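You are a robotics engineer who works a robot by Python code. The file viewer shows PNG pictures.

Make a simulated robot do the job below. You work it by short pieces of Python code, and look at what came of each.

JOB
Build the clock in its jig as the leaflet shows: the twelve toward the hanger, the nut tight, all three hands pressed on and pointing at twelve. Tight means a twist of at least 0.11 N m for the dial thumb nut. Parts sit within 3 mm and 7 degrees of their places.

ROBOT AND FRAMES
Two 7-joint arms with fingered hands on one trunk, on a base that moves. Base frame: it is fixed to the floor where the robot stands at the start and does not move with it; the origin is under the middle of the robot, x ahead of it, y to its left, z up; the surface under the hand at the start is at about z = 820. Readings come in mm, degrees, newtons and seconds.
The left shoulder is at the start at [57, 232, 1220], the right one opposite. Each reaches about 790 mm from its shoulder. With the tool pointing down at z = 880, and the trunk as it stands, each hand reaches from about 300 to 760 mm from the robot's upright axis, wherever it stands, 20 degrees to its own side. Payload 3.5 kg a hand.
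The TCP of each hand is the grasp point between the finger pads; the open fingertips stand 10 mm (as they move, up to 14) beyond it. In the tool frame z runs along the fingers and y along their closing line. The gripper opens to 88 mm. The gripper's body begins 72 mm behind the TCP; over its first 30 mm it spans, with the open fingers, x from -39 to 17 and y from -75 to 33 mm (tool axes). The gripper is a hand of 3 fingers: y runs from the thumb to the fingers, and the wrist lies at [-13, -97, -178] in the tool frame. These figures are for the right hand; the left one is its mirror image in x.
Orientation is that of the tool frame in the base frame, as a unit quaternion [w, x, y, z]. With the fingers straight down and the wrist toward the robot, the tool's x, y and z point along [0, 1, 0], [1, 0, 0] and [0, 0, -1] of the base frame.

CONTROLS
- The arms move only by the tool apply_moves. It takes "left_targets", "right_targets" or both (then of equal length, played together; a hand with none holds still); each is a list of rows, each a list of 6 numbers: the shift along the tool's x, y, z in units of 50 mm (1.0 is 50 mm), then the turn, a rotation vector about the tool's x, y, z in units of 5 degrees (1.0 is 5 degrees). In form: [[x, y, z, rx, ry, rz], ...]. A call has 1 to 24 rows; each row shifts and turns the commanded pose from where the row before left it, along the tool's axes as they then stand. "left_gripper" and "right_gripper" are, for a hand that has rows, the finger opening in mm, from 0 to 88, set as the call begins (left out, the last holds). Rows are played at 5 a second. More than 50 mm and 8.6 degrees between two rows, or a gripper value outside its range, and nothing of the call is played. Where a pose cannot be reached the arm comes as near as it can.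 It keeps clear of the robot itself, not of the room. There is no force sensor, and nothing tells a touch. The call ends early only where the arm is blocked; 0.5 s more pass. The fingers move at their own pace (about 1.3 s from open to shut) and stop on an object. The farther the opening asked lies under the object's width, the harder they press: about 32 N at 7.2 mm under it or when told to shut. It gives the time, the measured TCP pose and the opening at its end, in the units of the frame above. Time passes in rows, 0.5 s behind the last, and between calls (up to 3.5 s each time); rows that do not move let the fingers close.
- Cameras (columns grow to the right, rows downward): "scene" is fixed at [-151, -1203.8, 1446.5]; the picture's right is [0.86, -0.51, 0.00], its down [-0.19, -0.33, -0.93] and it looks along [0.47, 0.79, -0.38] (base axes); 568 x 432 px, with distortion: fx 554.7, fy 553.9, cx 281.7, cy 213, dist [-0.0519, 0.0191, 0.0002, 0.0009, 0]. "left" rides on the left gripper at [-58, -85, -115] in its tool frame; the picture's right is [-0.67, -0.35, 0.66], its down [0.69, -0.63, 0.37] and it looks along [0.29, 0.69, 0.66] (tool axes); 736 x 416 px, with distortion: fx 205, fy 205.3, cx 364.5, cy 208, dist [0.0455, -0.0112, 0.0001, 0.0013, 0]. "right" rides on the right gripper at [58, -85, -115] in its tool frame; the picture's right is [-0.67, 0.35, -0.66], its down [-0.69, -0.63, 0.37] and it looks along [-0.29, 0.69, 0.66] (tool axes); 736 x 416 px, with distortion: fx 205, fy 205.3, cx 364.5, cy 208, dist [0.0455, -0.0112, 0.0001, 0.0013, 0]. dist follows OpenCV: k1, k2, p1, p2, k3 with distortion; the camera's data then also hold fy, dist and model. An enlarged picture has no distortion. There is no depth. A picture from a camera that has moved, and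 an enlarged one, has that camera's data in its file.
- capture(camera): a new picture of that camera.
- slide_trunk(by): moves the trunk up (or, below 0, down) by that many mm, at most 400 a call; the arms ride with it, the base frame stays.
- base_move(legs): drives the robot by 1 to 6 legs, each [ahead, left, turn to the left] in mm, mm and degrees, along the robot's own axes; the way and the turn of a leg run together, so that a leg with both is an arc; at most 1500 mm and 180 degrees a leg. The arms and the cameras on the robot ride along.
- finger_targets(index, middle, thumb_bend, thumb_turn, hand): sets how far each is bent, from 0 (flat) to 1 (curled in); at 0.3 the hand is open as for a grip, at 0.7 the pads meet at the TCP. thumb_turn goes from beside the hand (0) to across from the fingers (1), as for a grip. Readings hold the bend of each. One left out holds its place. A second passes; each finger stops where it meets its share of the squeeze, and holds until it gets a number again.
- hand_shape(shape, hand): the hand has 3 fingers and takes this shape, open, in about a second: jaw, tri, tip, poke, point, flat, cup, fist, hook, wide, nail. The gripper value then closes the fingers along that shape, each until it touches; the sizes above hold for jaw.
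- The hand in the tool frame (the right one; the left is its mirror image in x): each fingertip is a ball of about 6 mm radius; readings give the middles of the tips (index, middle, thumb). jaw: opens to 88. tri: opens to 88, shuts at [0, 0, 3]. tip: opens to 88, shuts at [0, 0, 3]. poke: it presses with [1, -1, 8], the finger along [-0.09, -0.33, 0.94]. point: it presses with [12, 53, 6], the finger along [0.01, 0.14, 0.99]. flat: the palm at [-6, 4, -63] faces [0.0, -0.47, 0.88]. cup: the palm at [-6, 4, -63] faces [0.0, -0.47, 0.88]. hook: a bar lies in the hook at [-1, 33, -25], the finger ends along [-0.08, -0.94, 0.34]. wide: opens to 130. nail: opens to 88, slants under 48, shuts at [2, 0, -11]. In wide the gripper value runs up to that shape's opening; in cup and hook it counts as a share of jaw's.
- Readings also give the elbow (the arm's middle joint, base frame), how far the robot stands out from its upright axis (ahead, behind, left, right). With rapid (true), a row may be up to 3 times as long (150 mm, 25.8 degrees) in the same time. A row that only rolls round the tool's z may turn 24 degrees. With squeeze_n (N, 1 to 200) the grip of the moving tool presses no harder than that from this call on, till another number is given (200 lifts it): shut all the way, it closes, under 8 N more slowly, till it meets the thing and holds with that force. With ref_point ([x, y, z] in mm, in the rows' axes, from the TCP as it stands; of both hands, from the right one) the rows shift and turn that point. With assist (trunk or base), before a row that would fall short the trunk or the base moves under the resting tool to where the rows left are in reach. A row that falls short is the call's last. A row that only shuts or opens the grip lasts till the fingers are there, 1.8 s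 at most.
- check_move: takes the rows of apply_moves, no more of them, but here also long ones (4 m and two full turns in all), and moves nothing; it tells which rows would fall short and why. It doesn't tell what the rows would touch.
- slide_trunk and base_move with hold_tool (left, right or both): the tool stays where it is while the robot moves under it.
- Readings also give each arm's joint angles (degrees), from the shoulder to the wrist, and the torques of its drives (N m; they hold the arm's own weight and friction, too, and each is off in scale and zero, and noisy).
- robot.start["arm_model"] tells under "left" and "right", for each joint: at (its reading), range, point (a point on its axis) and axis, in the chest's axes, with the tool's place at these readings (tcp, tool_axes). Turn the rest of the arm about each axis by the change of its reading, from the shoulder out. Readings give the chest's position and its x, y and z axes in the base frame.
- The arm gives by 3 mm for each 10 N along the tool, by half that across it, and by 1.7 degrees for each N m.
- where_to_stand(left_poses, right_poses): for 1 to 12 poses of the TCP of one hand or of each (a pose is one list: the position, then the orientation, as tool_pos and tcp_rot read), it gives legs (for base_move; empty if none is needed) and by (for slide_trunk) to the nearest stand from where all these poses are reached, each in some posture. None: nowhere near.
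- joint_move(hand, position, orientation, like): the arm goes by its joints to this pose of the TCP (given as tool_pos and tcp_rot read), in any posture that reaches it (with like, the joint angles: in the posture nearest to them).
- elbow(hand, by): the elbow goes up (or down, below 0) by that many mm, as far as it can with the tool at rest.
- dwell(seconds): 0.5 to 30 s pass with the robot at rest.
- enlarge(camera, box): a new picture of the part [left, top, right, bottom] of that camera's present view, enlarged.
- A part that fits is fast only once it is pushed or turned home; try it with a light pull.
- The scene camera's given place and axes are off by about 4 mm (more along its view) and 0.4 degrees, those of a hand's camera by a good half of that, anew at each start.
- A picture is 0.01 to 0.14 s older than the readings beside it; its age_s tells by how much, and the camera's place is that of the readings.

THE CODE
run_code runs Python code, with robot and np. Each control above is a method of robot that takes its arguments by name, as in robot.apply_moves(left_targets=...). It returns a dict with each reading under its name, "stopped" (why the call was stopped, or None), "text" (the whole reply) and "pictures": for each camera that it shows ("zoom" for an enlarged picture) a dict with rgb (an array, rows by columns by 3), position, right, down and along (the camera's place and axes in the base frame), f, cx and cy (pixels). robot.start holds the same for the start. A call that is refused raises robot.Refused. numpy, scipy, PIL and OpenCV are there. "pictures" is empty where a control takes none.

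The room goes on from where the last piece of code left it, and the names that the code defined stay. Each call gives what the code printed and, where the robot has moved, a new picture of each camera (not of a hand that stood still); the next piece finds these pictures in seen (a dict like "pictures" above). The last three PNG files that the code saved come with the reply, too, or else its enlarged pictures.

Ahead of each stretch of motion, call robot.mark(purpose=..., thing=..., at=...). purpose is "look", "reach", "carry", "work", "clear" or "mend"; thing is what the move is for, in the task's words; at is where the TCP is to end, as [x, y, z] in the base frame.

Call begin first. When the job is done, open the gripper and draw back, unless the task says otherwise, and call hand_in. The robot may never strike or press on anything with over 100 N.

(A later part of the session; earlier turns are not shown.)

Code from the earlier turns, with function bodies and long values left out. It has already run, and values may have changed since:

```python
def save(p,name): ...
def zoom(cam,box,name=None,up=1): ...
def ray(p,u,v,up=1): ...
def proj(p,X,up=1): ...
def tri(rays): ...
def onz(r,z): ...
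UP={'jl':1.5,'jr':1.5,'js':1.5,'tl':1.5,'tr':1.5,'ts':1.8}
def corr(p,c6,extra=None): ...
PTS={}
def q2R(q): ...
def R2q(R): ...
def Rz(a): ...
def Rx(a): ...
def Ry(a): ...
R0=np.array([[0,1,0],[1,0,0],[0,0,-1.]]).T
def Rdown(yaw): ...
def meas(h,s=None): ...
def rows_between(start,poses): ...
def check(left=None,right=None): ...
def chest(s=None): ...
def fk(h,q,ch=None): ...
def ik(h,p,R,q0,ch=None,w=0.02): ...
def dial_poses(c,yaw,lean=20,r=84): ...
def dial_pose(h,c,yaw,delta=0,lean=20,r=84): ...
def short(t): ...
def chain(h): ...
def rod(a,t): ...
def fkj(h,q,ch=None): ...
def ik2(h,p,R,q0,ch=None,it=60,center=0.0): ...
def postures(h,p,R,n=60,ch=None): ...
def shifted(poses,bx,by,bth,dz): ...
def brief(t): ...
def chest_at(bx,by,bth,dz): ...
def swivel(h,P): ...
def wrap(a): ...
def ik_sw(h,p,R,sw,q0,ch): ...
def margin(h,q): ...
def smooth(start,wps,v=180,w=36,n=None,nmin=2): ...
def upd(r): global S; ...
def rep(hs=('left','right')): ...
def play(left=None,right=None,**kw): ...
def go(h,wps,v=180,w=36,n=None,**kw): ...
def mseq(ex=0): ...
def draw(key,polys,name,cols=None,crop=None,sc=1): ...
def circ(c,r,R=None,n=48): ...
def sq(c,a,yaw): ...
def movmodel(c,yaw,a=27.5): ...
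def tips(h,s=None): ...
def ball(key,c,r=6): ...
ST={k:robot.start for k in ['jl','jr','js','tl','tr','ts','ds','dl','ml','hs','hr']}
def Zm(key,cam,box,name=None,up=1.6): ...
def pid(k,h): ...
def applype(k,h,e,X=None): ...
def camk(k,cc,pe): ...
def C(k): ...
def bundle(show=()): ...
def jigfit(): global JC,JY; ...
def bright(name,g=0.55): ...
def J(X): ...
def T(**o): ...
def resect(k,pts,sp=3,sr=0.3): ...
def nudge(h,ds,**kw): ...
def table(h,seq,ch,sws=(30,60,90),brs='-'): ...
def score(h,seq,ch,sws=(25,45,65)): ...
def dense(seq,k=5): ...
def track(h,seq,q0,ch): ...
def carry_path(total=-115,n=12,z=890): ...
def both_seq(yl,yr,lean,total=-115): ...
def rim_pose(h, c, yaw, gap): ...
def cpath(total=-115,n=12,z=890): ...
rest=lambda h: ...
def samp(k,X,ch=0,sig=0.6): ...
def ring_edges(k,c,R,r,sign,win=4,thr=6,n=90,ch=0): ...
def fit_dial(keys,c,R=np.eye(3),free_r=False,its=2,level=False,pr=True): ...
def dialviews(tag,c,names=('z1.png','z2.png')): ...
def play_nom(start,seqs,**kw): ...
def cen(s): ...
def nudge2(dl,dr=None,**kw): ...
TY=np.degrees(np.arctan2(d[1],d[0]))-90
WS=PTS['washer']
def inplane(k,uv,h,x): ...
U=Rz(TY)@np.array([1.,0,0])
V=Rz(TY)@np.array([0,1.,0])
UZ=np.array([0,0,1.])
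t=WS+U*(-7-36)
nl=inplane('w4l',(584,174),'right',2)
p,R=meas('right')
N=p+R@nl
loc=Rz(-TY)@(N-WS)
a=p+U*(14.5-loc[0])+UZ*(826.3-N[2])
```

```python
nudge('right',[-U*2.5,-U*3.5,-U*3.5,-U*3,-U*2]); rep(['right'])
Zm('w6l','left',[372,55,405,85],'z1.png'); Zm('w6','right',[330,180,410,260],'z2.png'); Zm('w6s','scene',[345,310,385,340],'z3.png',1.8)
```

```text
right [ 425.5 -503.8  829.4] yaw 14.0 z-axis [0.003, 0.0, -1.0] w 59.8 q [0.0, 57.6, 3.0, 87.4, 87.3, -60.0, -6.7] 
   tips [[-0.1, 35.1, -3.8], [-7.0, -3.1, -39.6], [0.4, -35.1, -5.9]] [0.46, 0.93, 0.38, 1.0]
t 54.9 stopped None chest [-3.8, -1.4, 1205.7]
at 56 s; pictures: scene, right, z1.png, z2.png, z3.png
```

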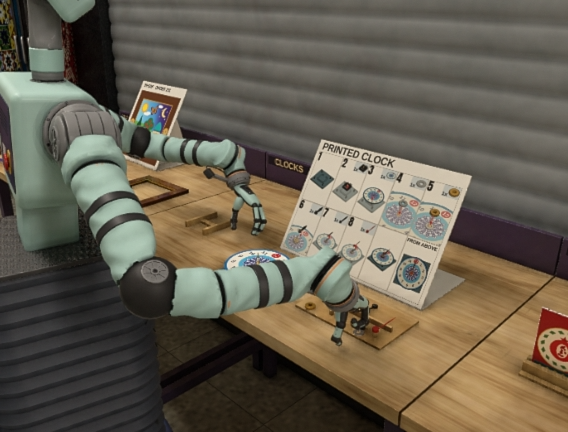

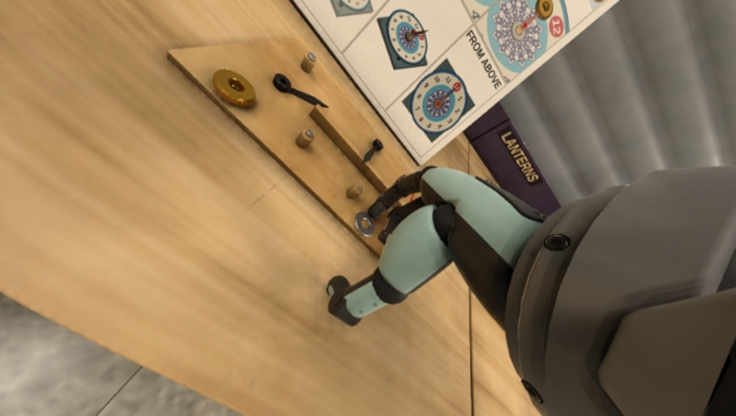

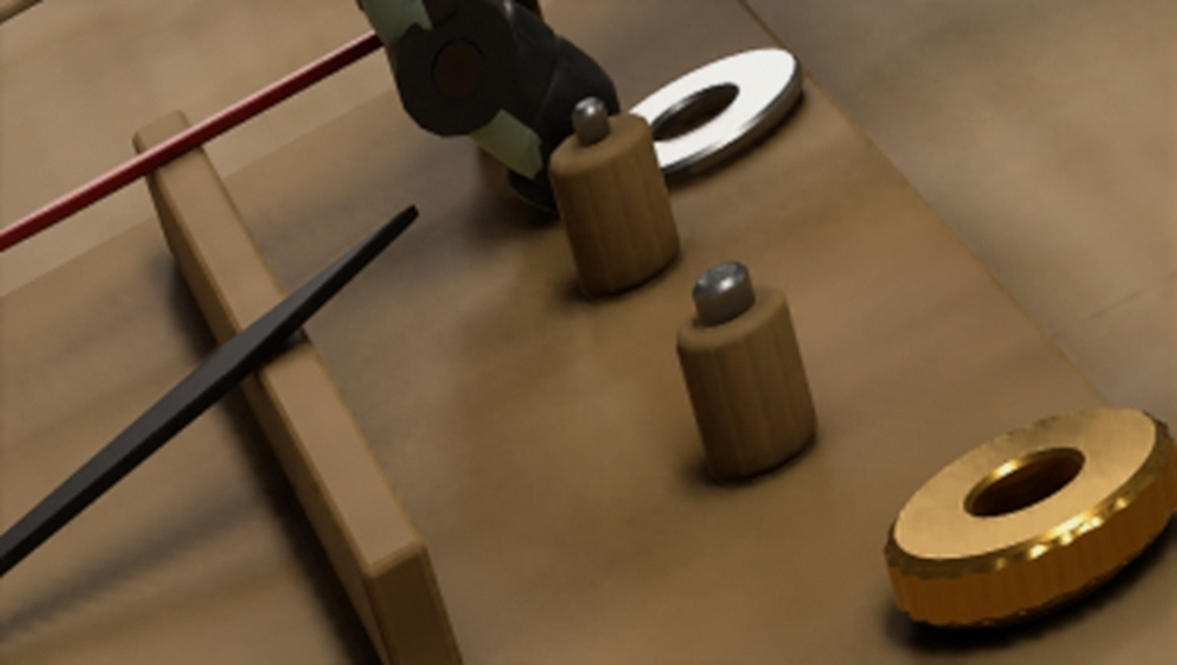

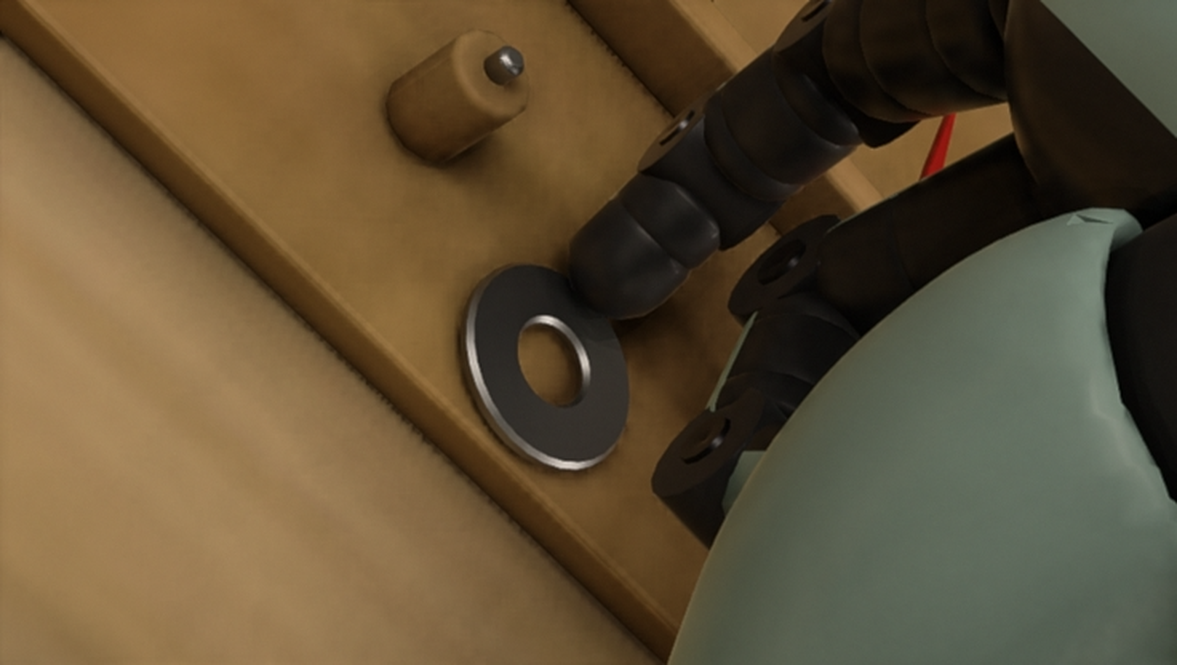

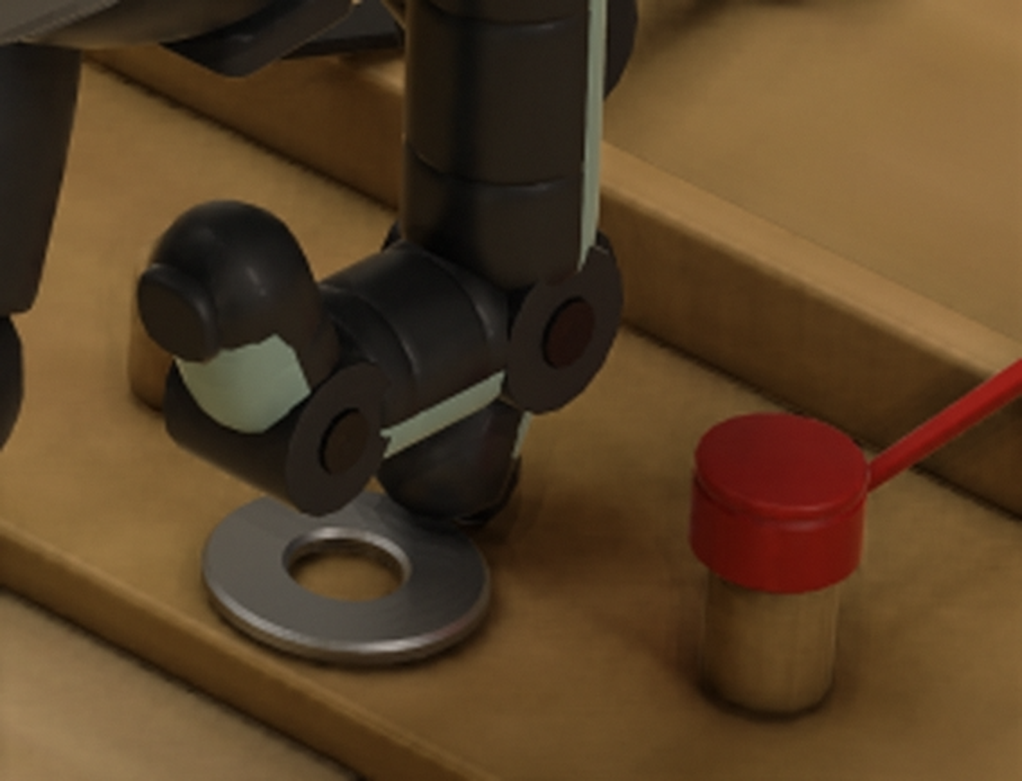

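```python
W2,e=T(w6=(553,361),w6s=(346,564)); W2b=onz(ray(C('w6s'),346,564,1.8),WS[2]); print(Rz(-TY)@(W2-WS),e,Rz(-TY)@(W2b-WS))
W2=W2b; t=W2-V*1.0; t[2]=824.5
robot.mark(purpose='reach',thing='washer',at=[t[0],t[1],822])
nudge('right',[U*2+UZ*2,U*4+UZ*2])
go('right',[(t+UZ*5,Rdown(TY)),(t,Rdown(TY))],n=6,grip=27); rep(['right']); print('err',meas('right')[0]-t)
Zm('w7l','left',[372,50,412,82],'z1.png'); Zm('w7','right',[330,195,410,285],'z2.png'); Zm('w7s','scene',[340,310,380,340],'z3.png',1.8)
```

```text
[-14.77  -0.47  -0.88] [0.64 0.64] [-14.83  -0.92   0.  ]
right [ 450.4 -500.8  823.3] yaw 14.1 z-axis [-0.003, -0.0, -1.0] w 26.5 q [5.8, 56.2, -0.1, 82.6, 86.6, -60.7, -7.3] 
   tips [[1.7, 18.7, -11.1], [-7.6, -2.3, -39.9], [0.7, -18.9, -11.7]] [0.7, 0.93, 0.5, 1.0]
t 57.8 stopped None chest [-3.5, -1.6, 1205.7]
err [ 1.24 -1.1  -1.2 ]
at 58 s; pictures: scene, right, z1.png, z2.png, z3.png
```

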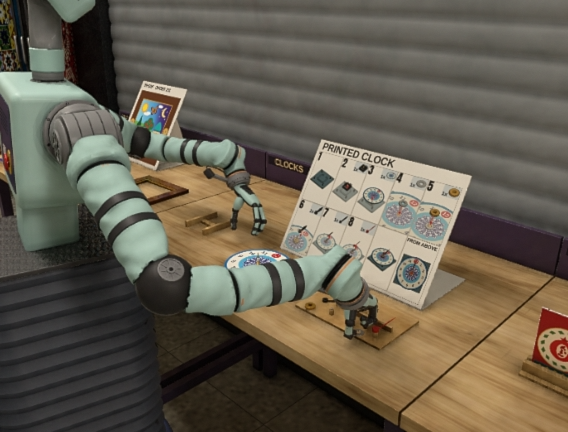

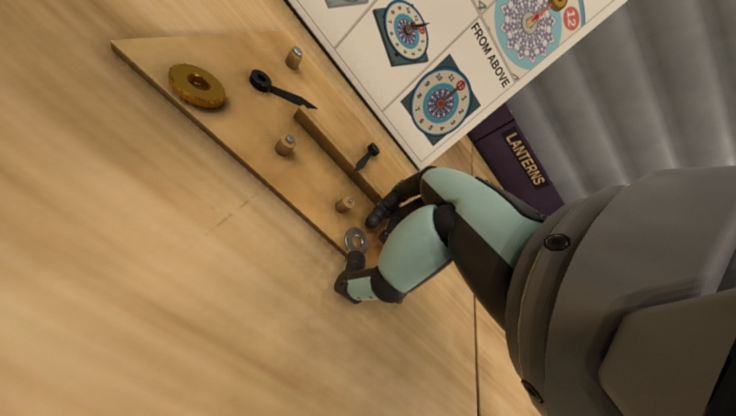

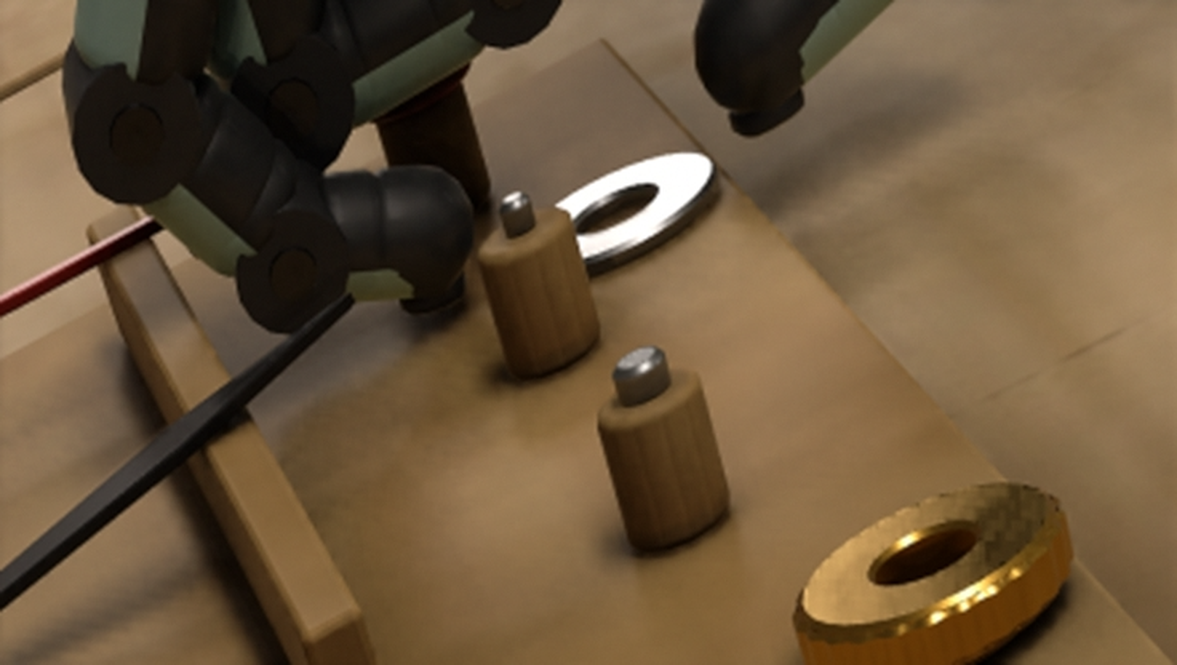

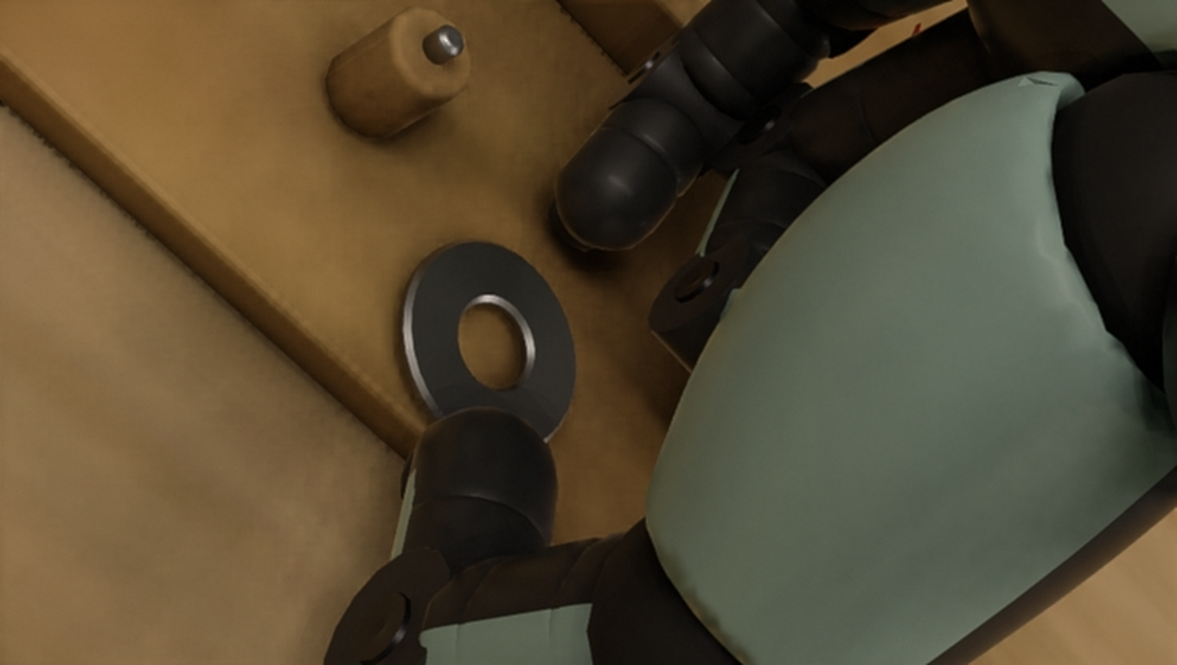

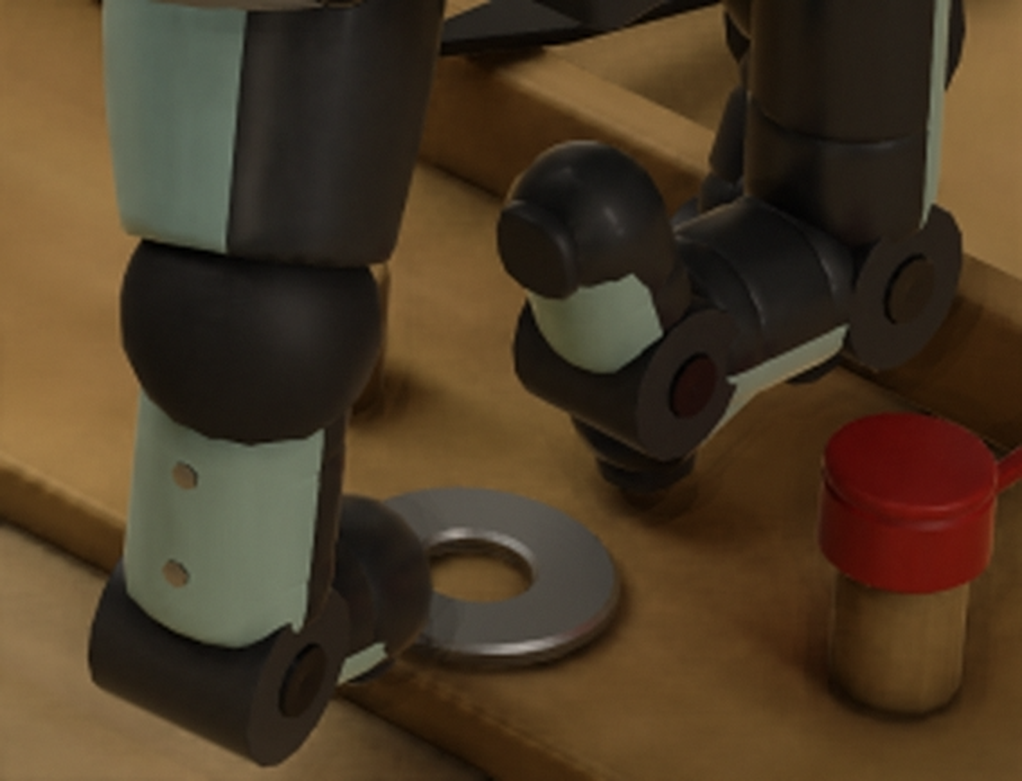

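```python
def TW(X): return Rz(-TY)@(X-W2)
resect('w7l',[('w7l',PTS['peg2'],(640,359)),('w7l',PTS['peg3'],(515,199)),('w7l',PTS['mintip'],(352,297)),('w7l',PTS['nut'],(922,553))],sp=1,sr=0.15)
resect('w7',[('w7',PTS['peg3'],(447,42)),('w7',W2,(496,342))],sp=1,sr=0.05)
print('washer',TW(T(w7l=(617,207),w7=(496,342),w7s=(479,564))[0]))
for n_,o in {'idx ball':dict(w7l=(420,225),w7=(617,190)),'th ball':dict(w7l=(750,52),w7=(486,478),w7s=(358,570)),'idx nail':dict(w7l=(450,304),w7=(572,243),w7s=(632,484))}.items():
    X,e=T(**o); print(n_,TW(X),e)
p,R=meas('right'); print('tcp',TW(p))
for n_,uv in (('idx nail',(450,305)),('th nail',(742,134))):
    for x in (0,3): print(n_,x,TW(p+R@inplane('w7l',uv,'right',x)))
```

```text
w7l pose err [-0.91  0.59 -0.69  0.13  0.    0.06] res [-1.1   3.57  0.69  0.47 -1.27 -2.01  1.73 -1.84]
w7 pose err [-0.74  0.35  0.93  0.01  0.   -0.01] res [ 1.05 -1.5  -1.08  1.5 ]
washer [ 0.21 -0.06 -0.2 ]
idx ball [19.77 -0.8   6.99] [0.46 0.46]
th ball [-16.72  -1.26   7.04] [0.77 0.52 0.85]
idx nail [18.12 -2.2  -1.1 ] [0.93 1.13 1.03]
tcp [ 0.94 -2.36 -4.72]
idx nail 0 [18.7  -2.33 -1.99]
idx nail 3 [19.01  0.68 -1.04]
th nail 0 [-14.4   -2.4   -0.57]
th nail 3 [-13.9    0.6    0.36]
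at 58 s; pictures: none, as the robot has not moved
```

```python
nudge('right',[V*1.0-UZ*1.0,-UZ*0.6]); print(meas('right')[0])
upd(robot.apply_moves(right_targets=[[0]*6],right_gripper=0,squeeze_n=5)); rep(['right'])
Zm('w8l','left',[372,50,412,82],'z1.png'); Zm('w8','right',[330,195,410,285],'z2.png'); Zm('w8s','scene',[340,310,380,340],'z3.png',1.8)
```

```text
[ 449.  -499.3  823.2]
right [ 448.9 -499.3  823.4] yaw 14.0 z-axis [-0.003, -0.0, -1.0] w 9.0 q [5.7, 56.1, -0.2, 82.8, 86.2, -60.6, -7.0] 
   tips [[2.0, 10.6, -10.1], [-7.6, -2.3, -39.9], [1.6, -10.2, -12.8]] [0.73, 0.93, 0.5, 1.0]
t 59.7 stopped None chest [-3.6, -1.6, 1205.7]
at 60 s; pictures: scene, right, z1.png, z2.png, z3.png
```

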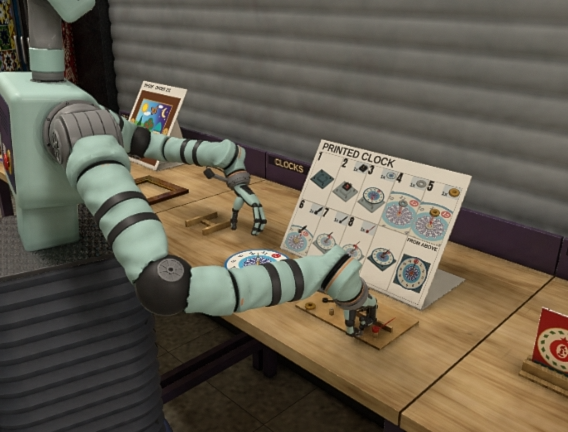

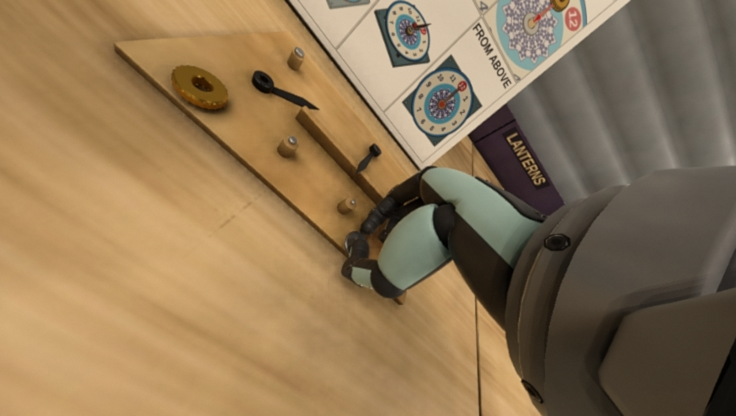

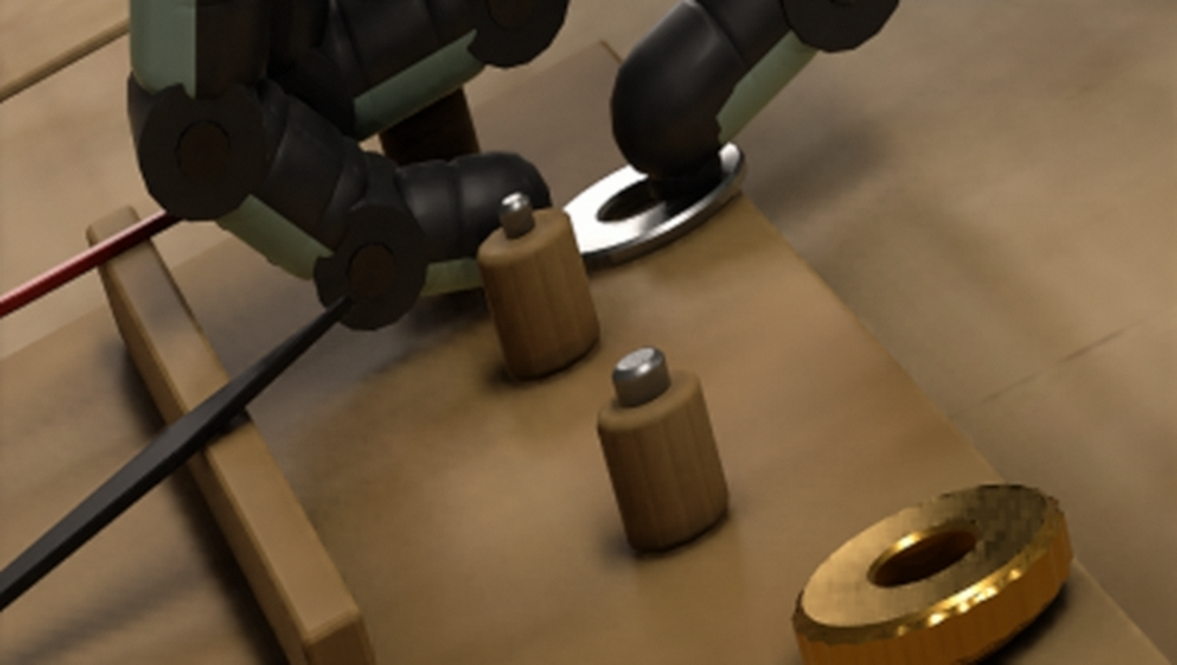

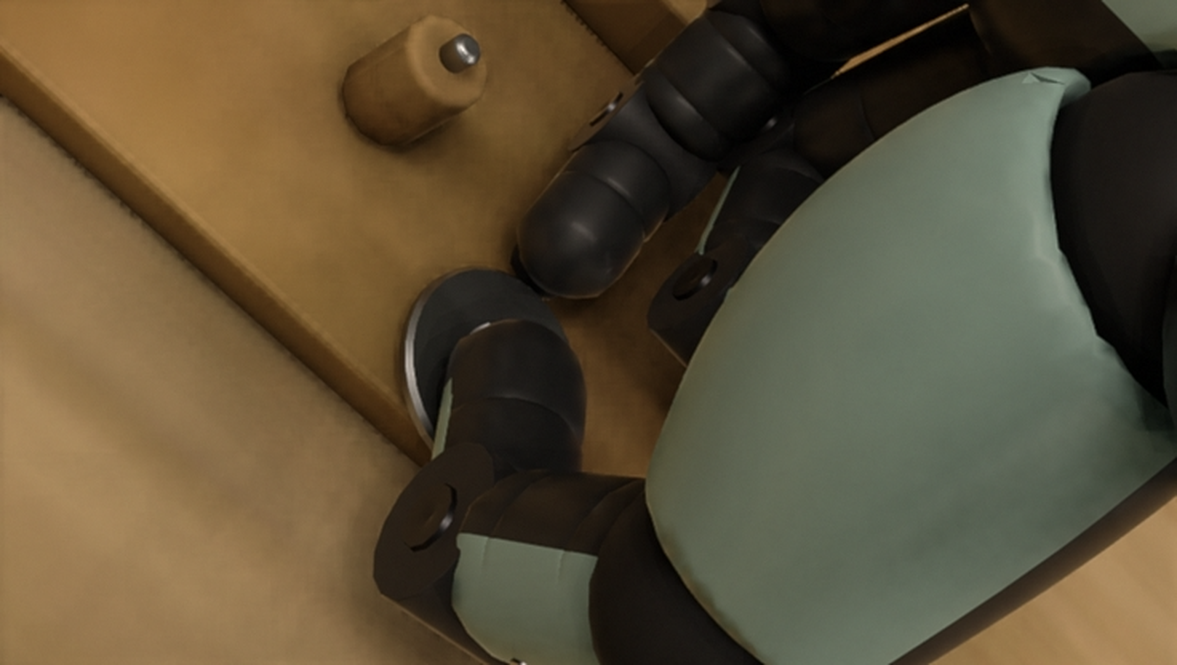

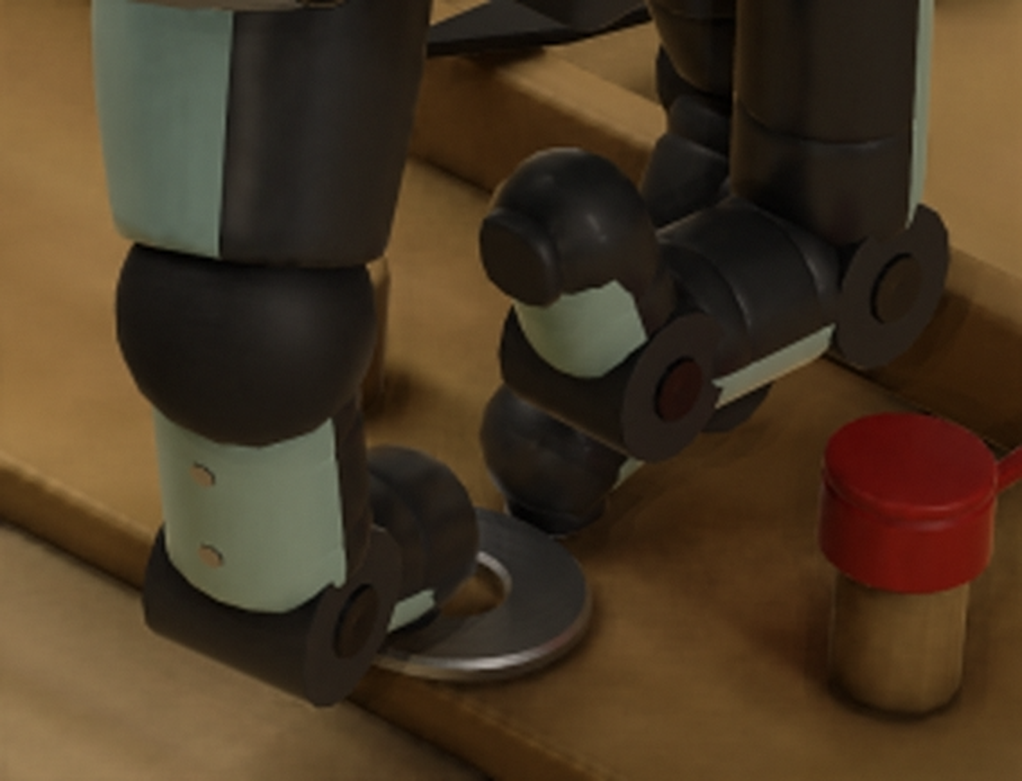

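```python
robot.mark(purpose='mend',thing='washer',at=list(meas('right')[0]+U*5))
print('washer',TW(onz(ray(C('w8s'),452,585,1.8),WS[2])))
nudge('right',[U*1.5-UZ*0.3,U*2.2,U*2.0,UZ*0,UZ*2.5,UZ*3]); rep(['right'])
Zm('w9l','left',[372,50,412,82],'z1.png'); Zm('w9','right',[330,195,410,285],'z2.png'); Zm('w9s','scene',[340,310,380,340],'z3.png',1.8)
```

```text
washer [-3.45 -0.5   0.  ]
right [ 455.3 -497.   827. ] yaw 14.0 z-axis [-0.003, -0.0, -1.0] w 0.1 q [6.6, 56.3, -0.6, 82.9, 86.0, -61.1, -6.0] 
   tips [[3.3, 6.2, -10.1], [-7.6, -2.3, -39.9], [1.9, -4.4, -11.5]] [0.75, 0.93, 0.57, 1.0]
t 61.5 stopped None chest [-3.6, -1.6, 1205.7]
at 61 s; pictures: scene, right, z1.png, z2.png, z3.png
```

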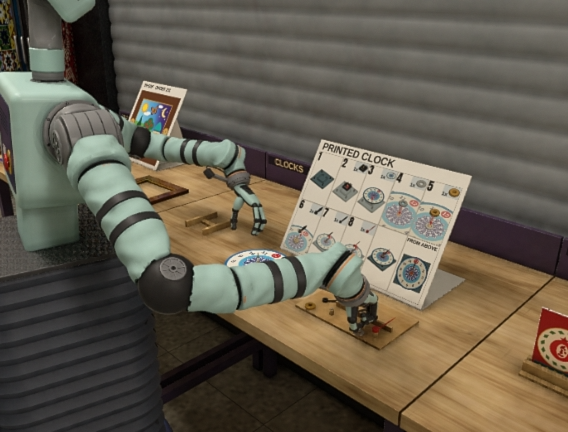

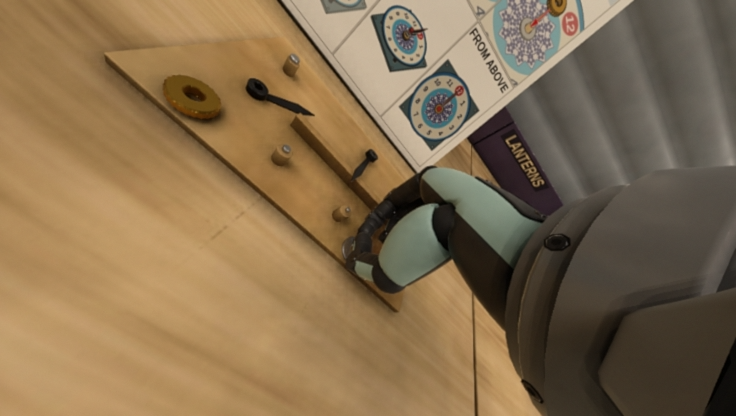

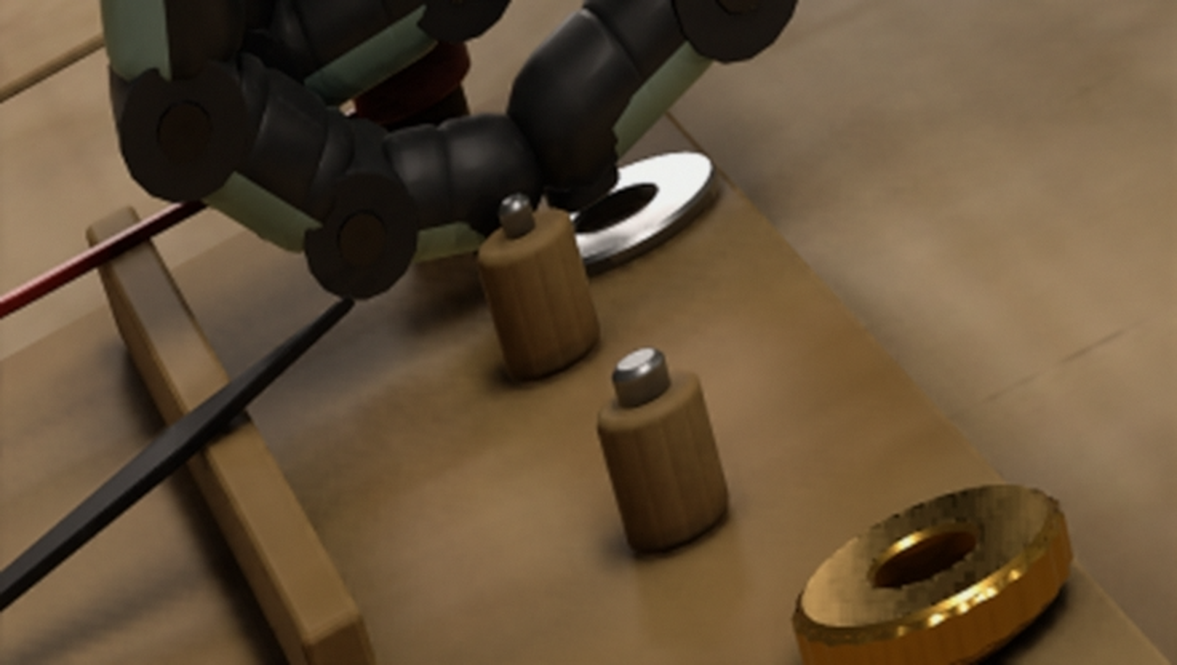

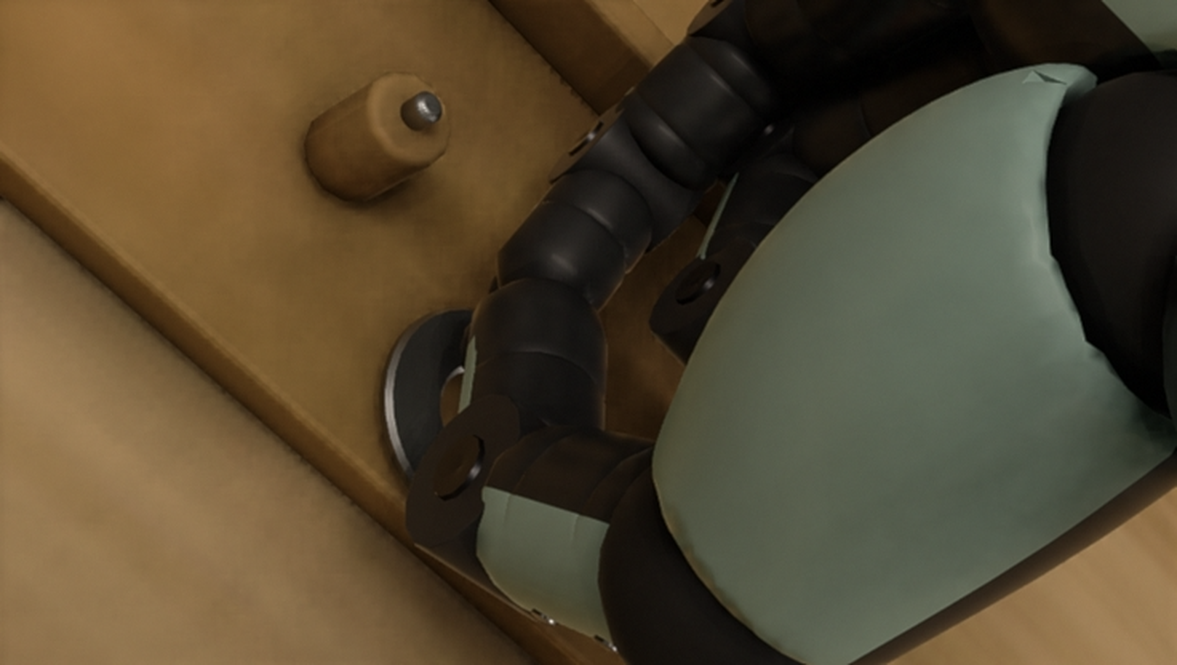

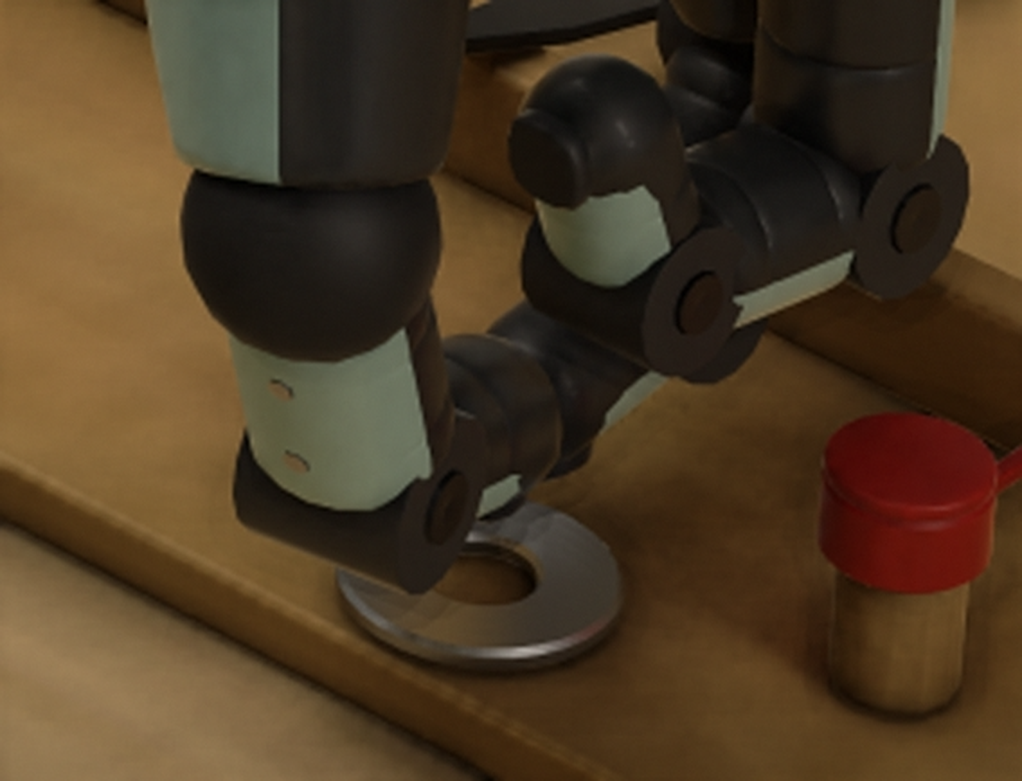

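```python
W2=onz(ray(C('w9s'),481,566,1.8),WS[2]); print(W2)
def Rp(yaw,pitch,roll=0): return Rz(yaw)@Ry(-pitch)@Rx(roll)@R0
t=W2-V*1.6+U*1.3; t[2]=822.0
robot.mark(purpose='reach',thing='washer',at=list(t))
p=meas('right')[0]
play(right=[(p+UZ*0.5,Rp(TY,0.7)),(p*0.5+t*0.5+UZ*3,Rp(TY,2)),(t+UZ*5,Rp(TY,3)),(t+UZ*3.5,Rp(TY,3)),(t+UZ*1.5,Rp(TY,3)),(t,Rp(TY,3))],right_gripper=27,squeeze_n=200); rep(['right']); print('err',meas('right')[0]-t)
Zm('wal','left',[372,50,412,82],'z1.png'); Zm('wa','right',[330,195,410,285],'z2.png'); Zm('was','scene',[340,310,380,340],'z3.png',1.8)
```

```text
[ 449.16 -499.18  828.02]
right [ 449.5 -501.3  822.3] yaw 14.0 z-axis [0.045, 0.008, -0.999] w 27.2 q [4.1, 55.2, 1.5, 83.0, 86.7, -57.8, -10.3] 
   tips [[0.7, 19.5, -9.6], [-7.6, -2.3, -39.9], [1.2, -20.4, -11.1]] [0.68, 0.93, 0.5, 1.0]
t 63.0 stopped None chest [-3.6, -1.7, 1205.7]
err [-1.3  -0.88  0.3 ]
at 63 s; pictures: scene, right, z1.png, z2.png, z3.png
```

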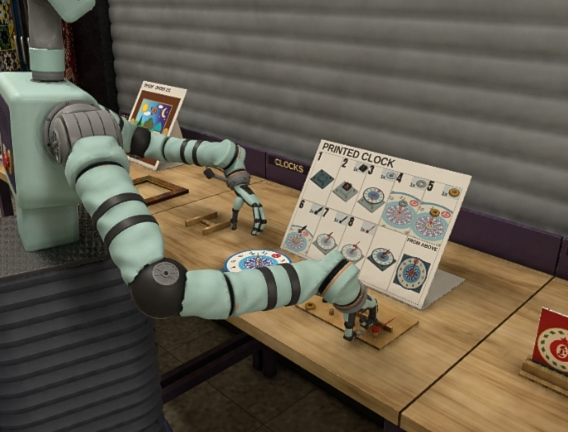

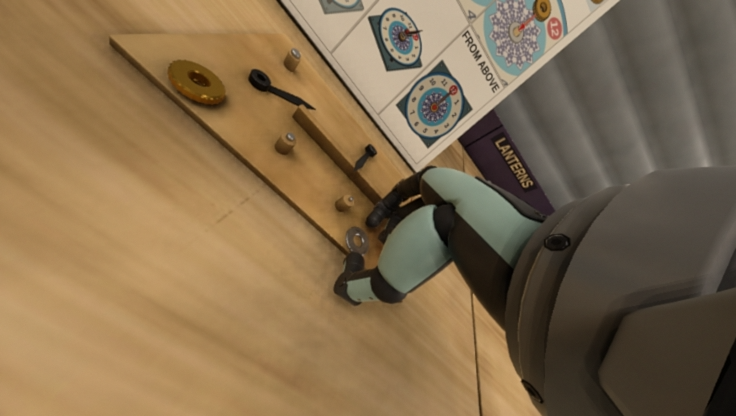

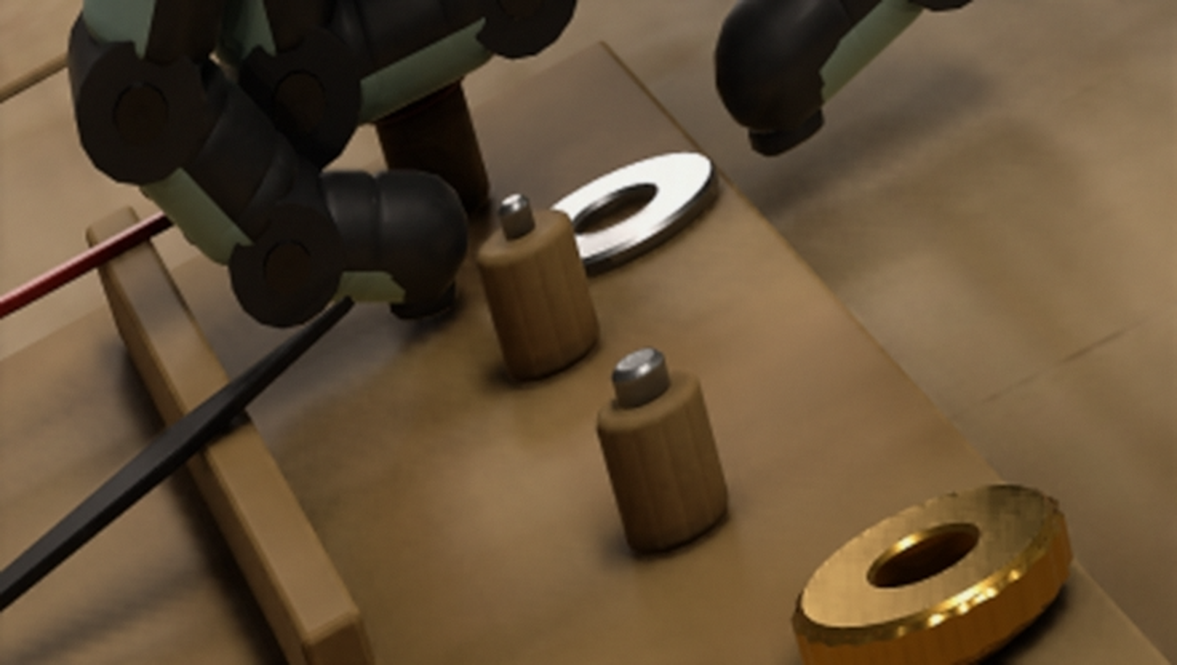

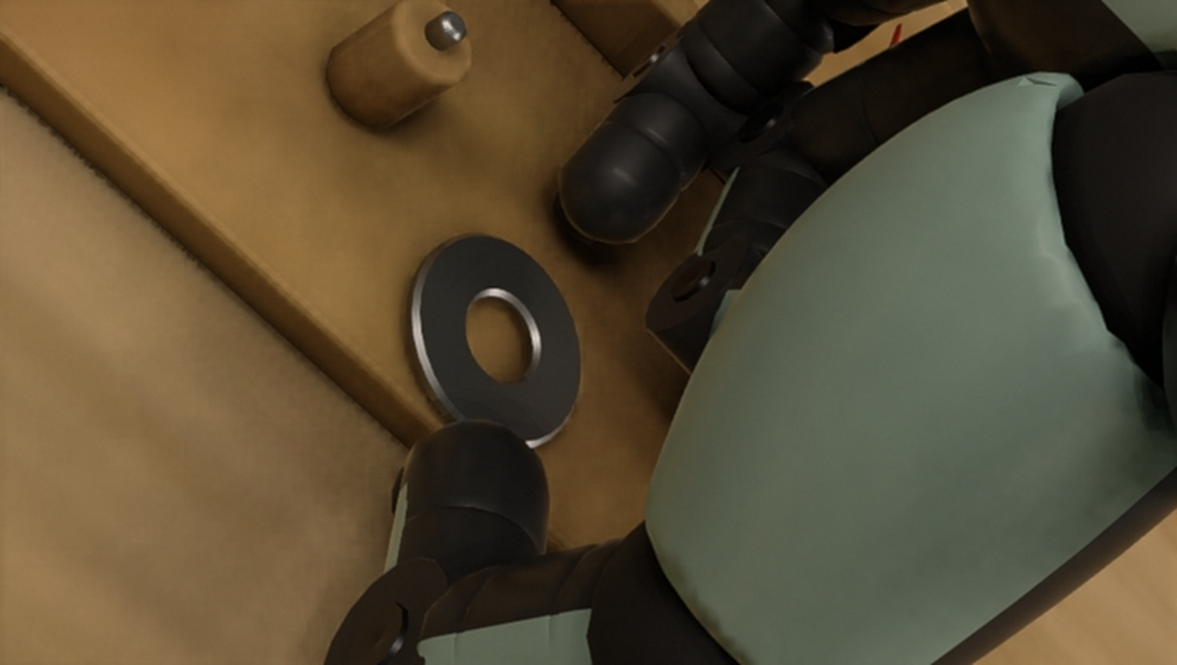

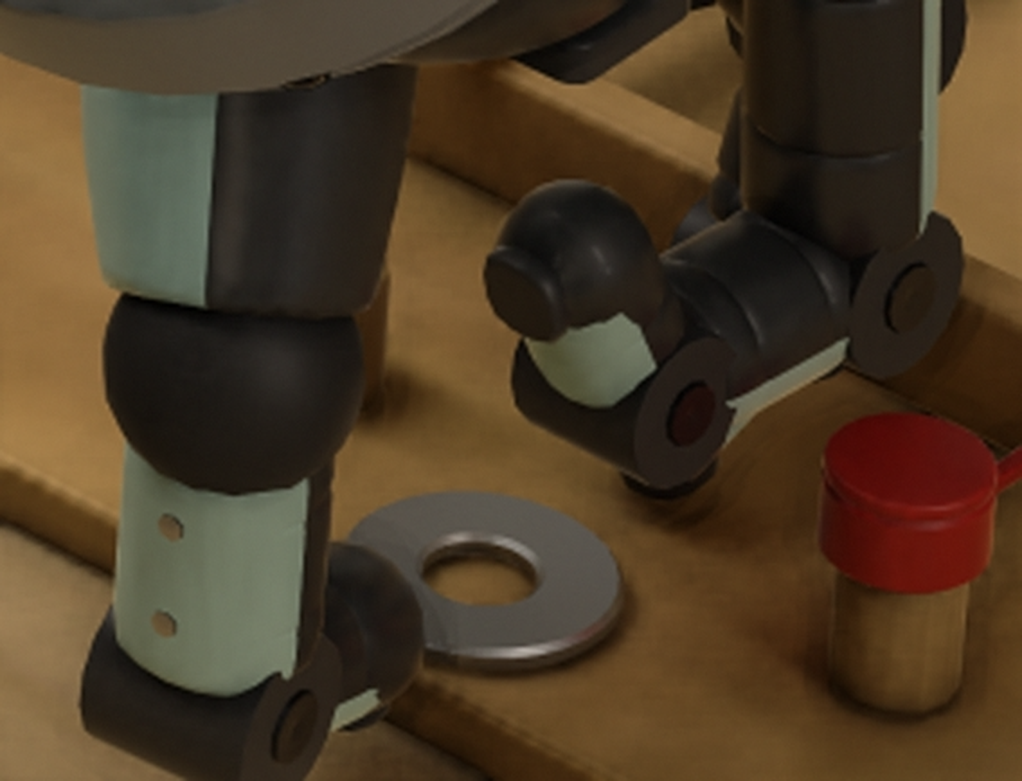

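```python
resect('wal',[('wal',PTS['peg2'],(639,361)),('wal',PTS['peg3'],(514,201)),('wal',PTS['mintip'],(351,299)),('wal',PTS['nut'],(922,554))],sp=1,sr=0.15)
resect('wa',[('wa',PTS['peg3'],(450,29)),('wa',W2,(503,335))],sp=1,sr=0.05)
print('washer',TW(T(wal=(616,207),wa=(503,335),was=(481,568))[0]))
for n_,o in {'idx ball':dict(wal=(412,229),wa=(620,184)),'th ball':dict(wal=(771,70),wa=(478,490),was=(349,617)),'idx nail':dict(wal=(440,312),wa=(577,238),was=(655,494))}.items():
    X,e=T(**o); print(n_,TW(X),e)
p,R=meas('right'); print('tcp',TW(p))
for n_,uv in (('idx nail',(440,314)),('th nail',(766,154))):
    for x in (1,4): print(n_,x,TW(p+R@inplane('wal',uv,'right',x)))
```

```text
wal pose err [-0.64  0.58 -0.82  0.13 -0.02  0.03] res [-0.82  3.27  0.73  0.4  -1.14 -2.    1.29 -1.49]
wa pose err [ 0.08 -0.56  0.7   0.    0.   -0.  ] res [ 0.72 -0.47 -0.57  0.52]
washer [-0.06  0.01 -0.18]
idx ball [20.22 -1.12  6.81] [0.35 0.35]
th ball [-18.73  -1.65   4.39] [0.71 0.44 0.67]
idx nail [19.05 -3.03 -1.7 ] [0.8  0.96 0.87]
tcp [-0.18 -2.14 -5.72]
idx nail 1 [19.74 -1.12 -1.95]
idx nail 4 [20.05  1.88 -1.01]
th nail 1 [-16.41  -1.14  -2.99]
th nail 4 [-15.9    1.86  -2.04]
at 63 s; pictures: none, as the robot has not moved
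```

```python
upd(robot.apply_moves(right_targets=[[0]*6],right_gripper=0,squeeze_n=5)); rep(['right'])
Zm('wbl','left',[372,50,412,82],'z1.png'); Zm('wb','right',[330,195,410,285],'z2.png'); Zm('wbs','scene',[340,310,380,340],'z3.png',1.8)
```

```text
right [ 449.6 -501.4  822.4] yaw 14.0 z-axis [0.045, 0.008, -0.999] w 14.8 q [4.2, 55.2, 1.4, 83.0, 86.7, -57.8, -10.3] 
   tips [[2.7, 11.7, -9.9], [-7.4, -3.3, -43.2], [2.0, -15.2, -12.0]] [0.73, 0.96, 0.5, 1.0]
t 64.3 stopped None chest [-3.5, -1.7, 1205.7]
at 64 s; pictures: scene, right, z1.png, z2.png, z3.png
```

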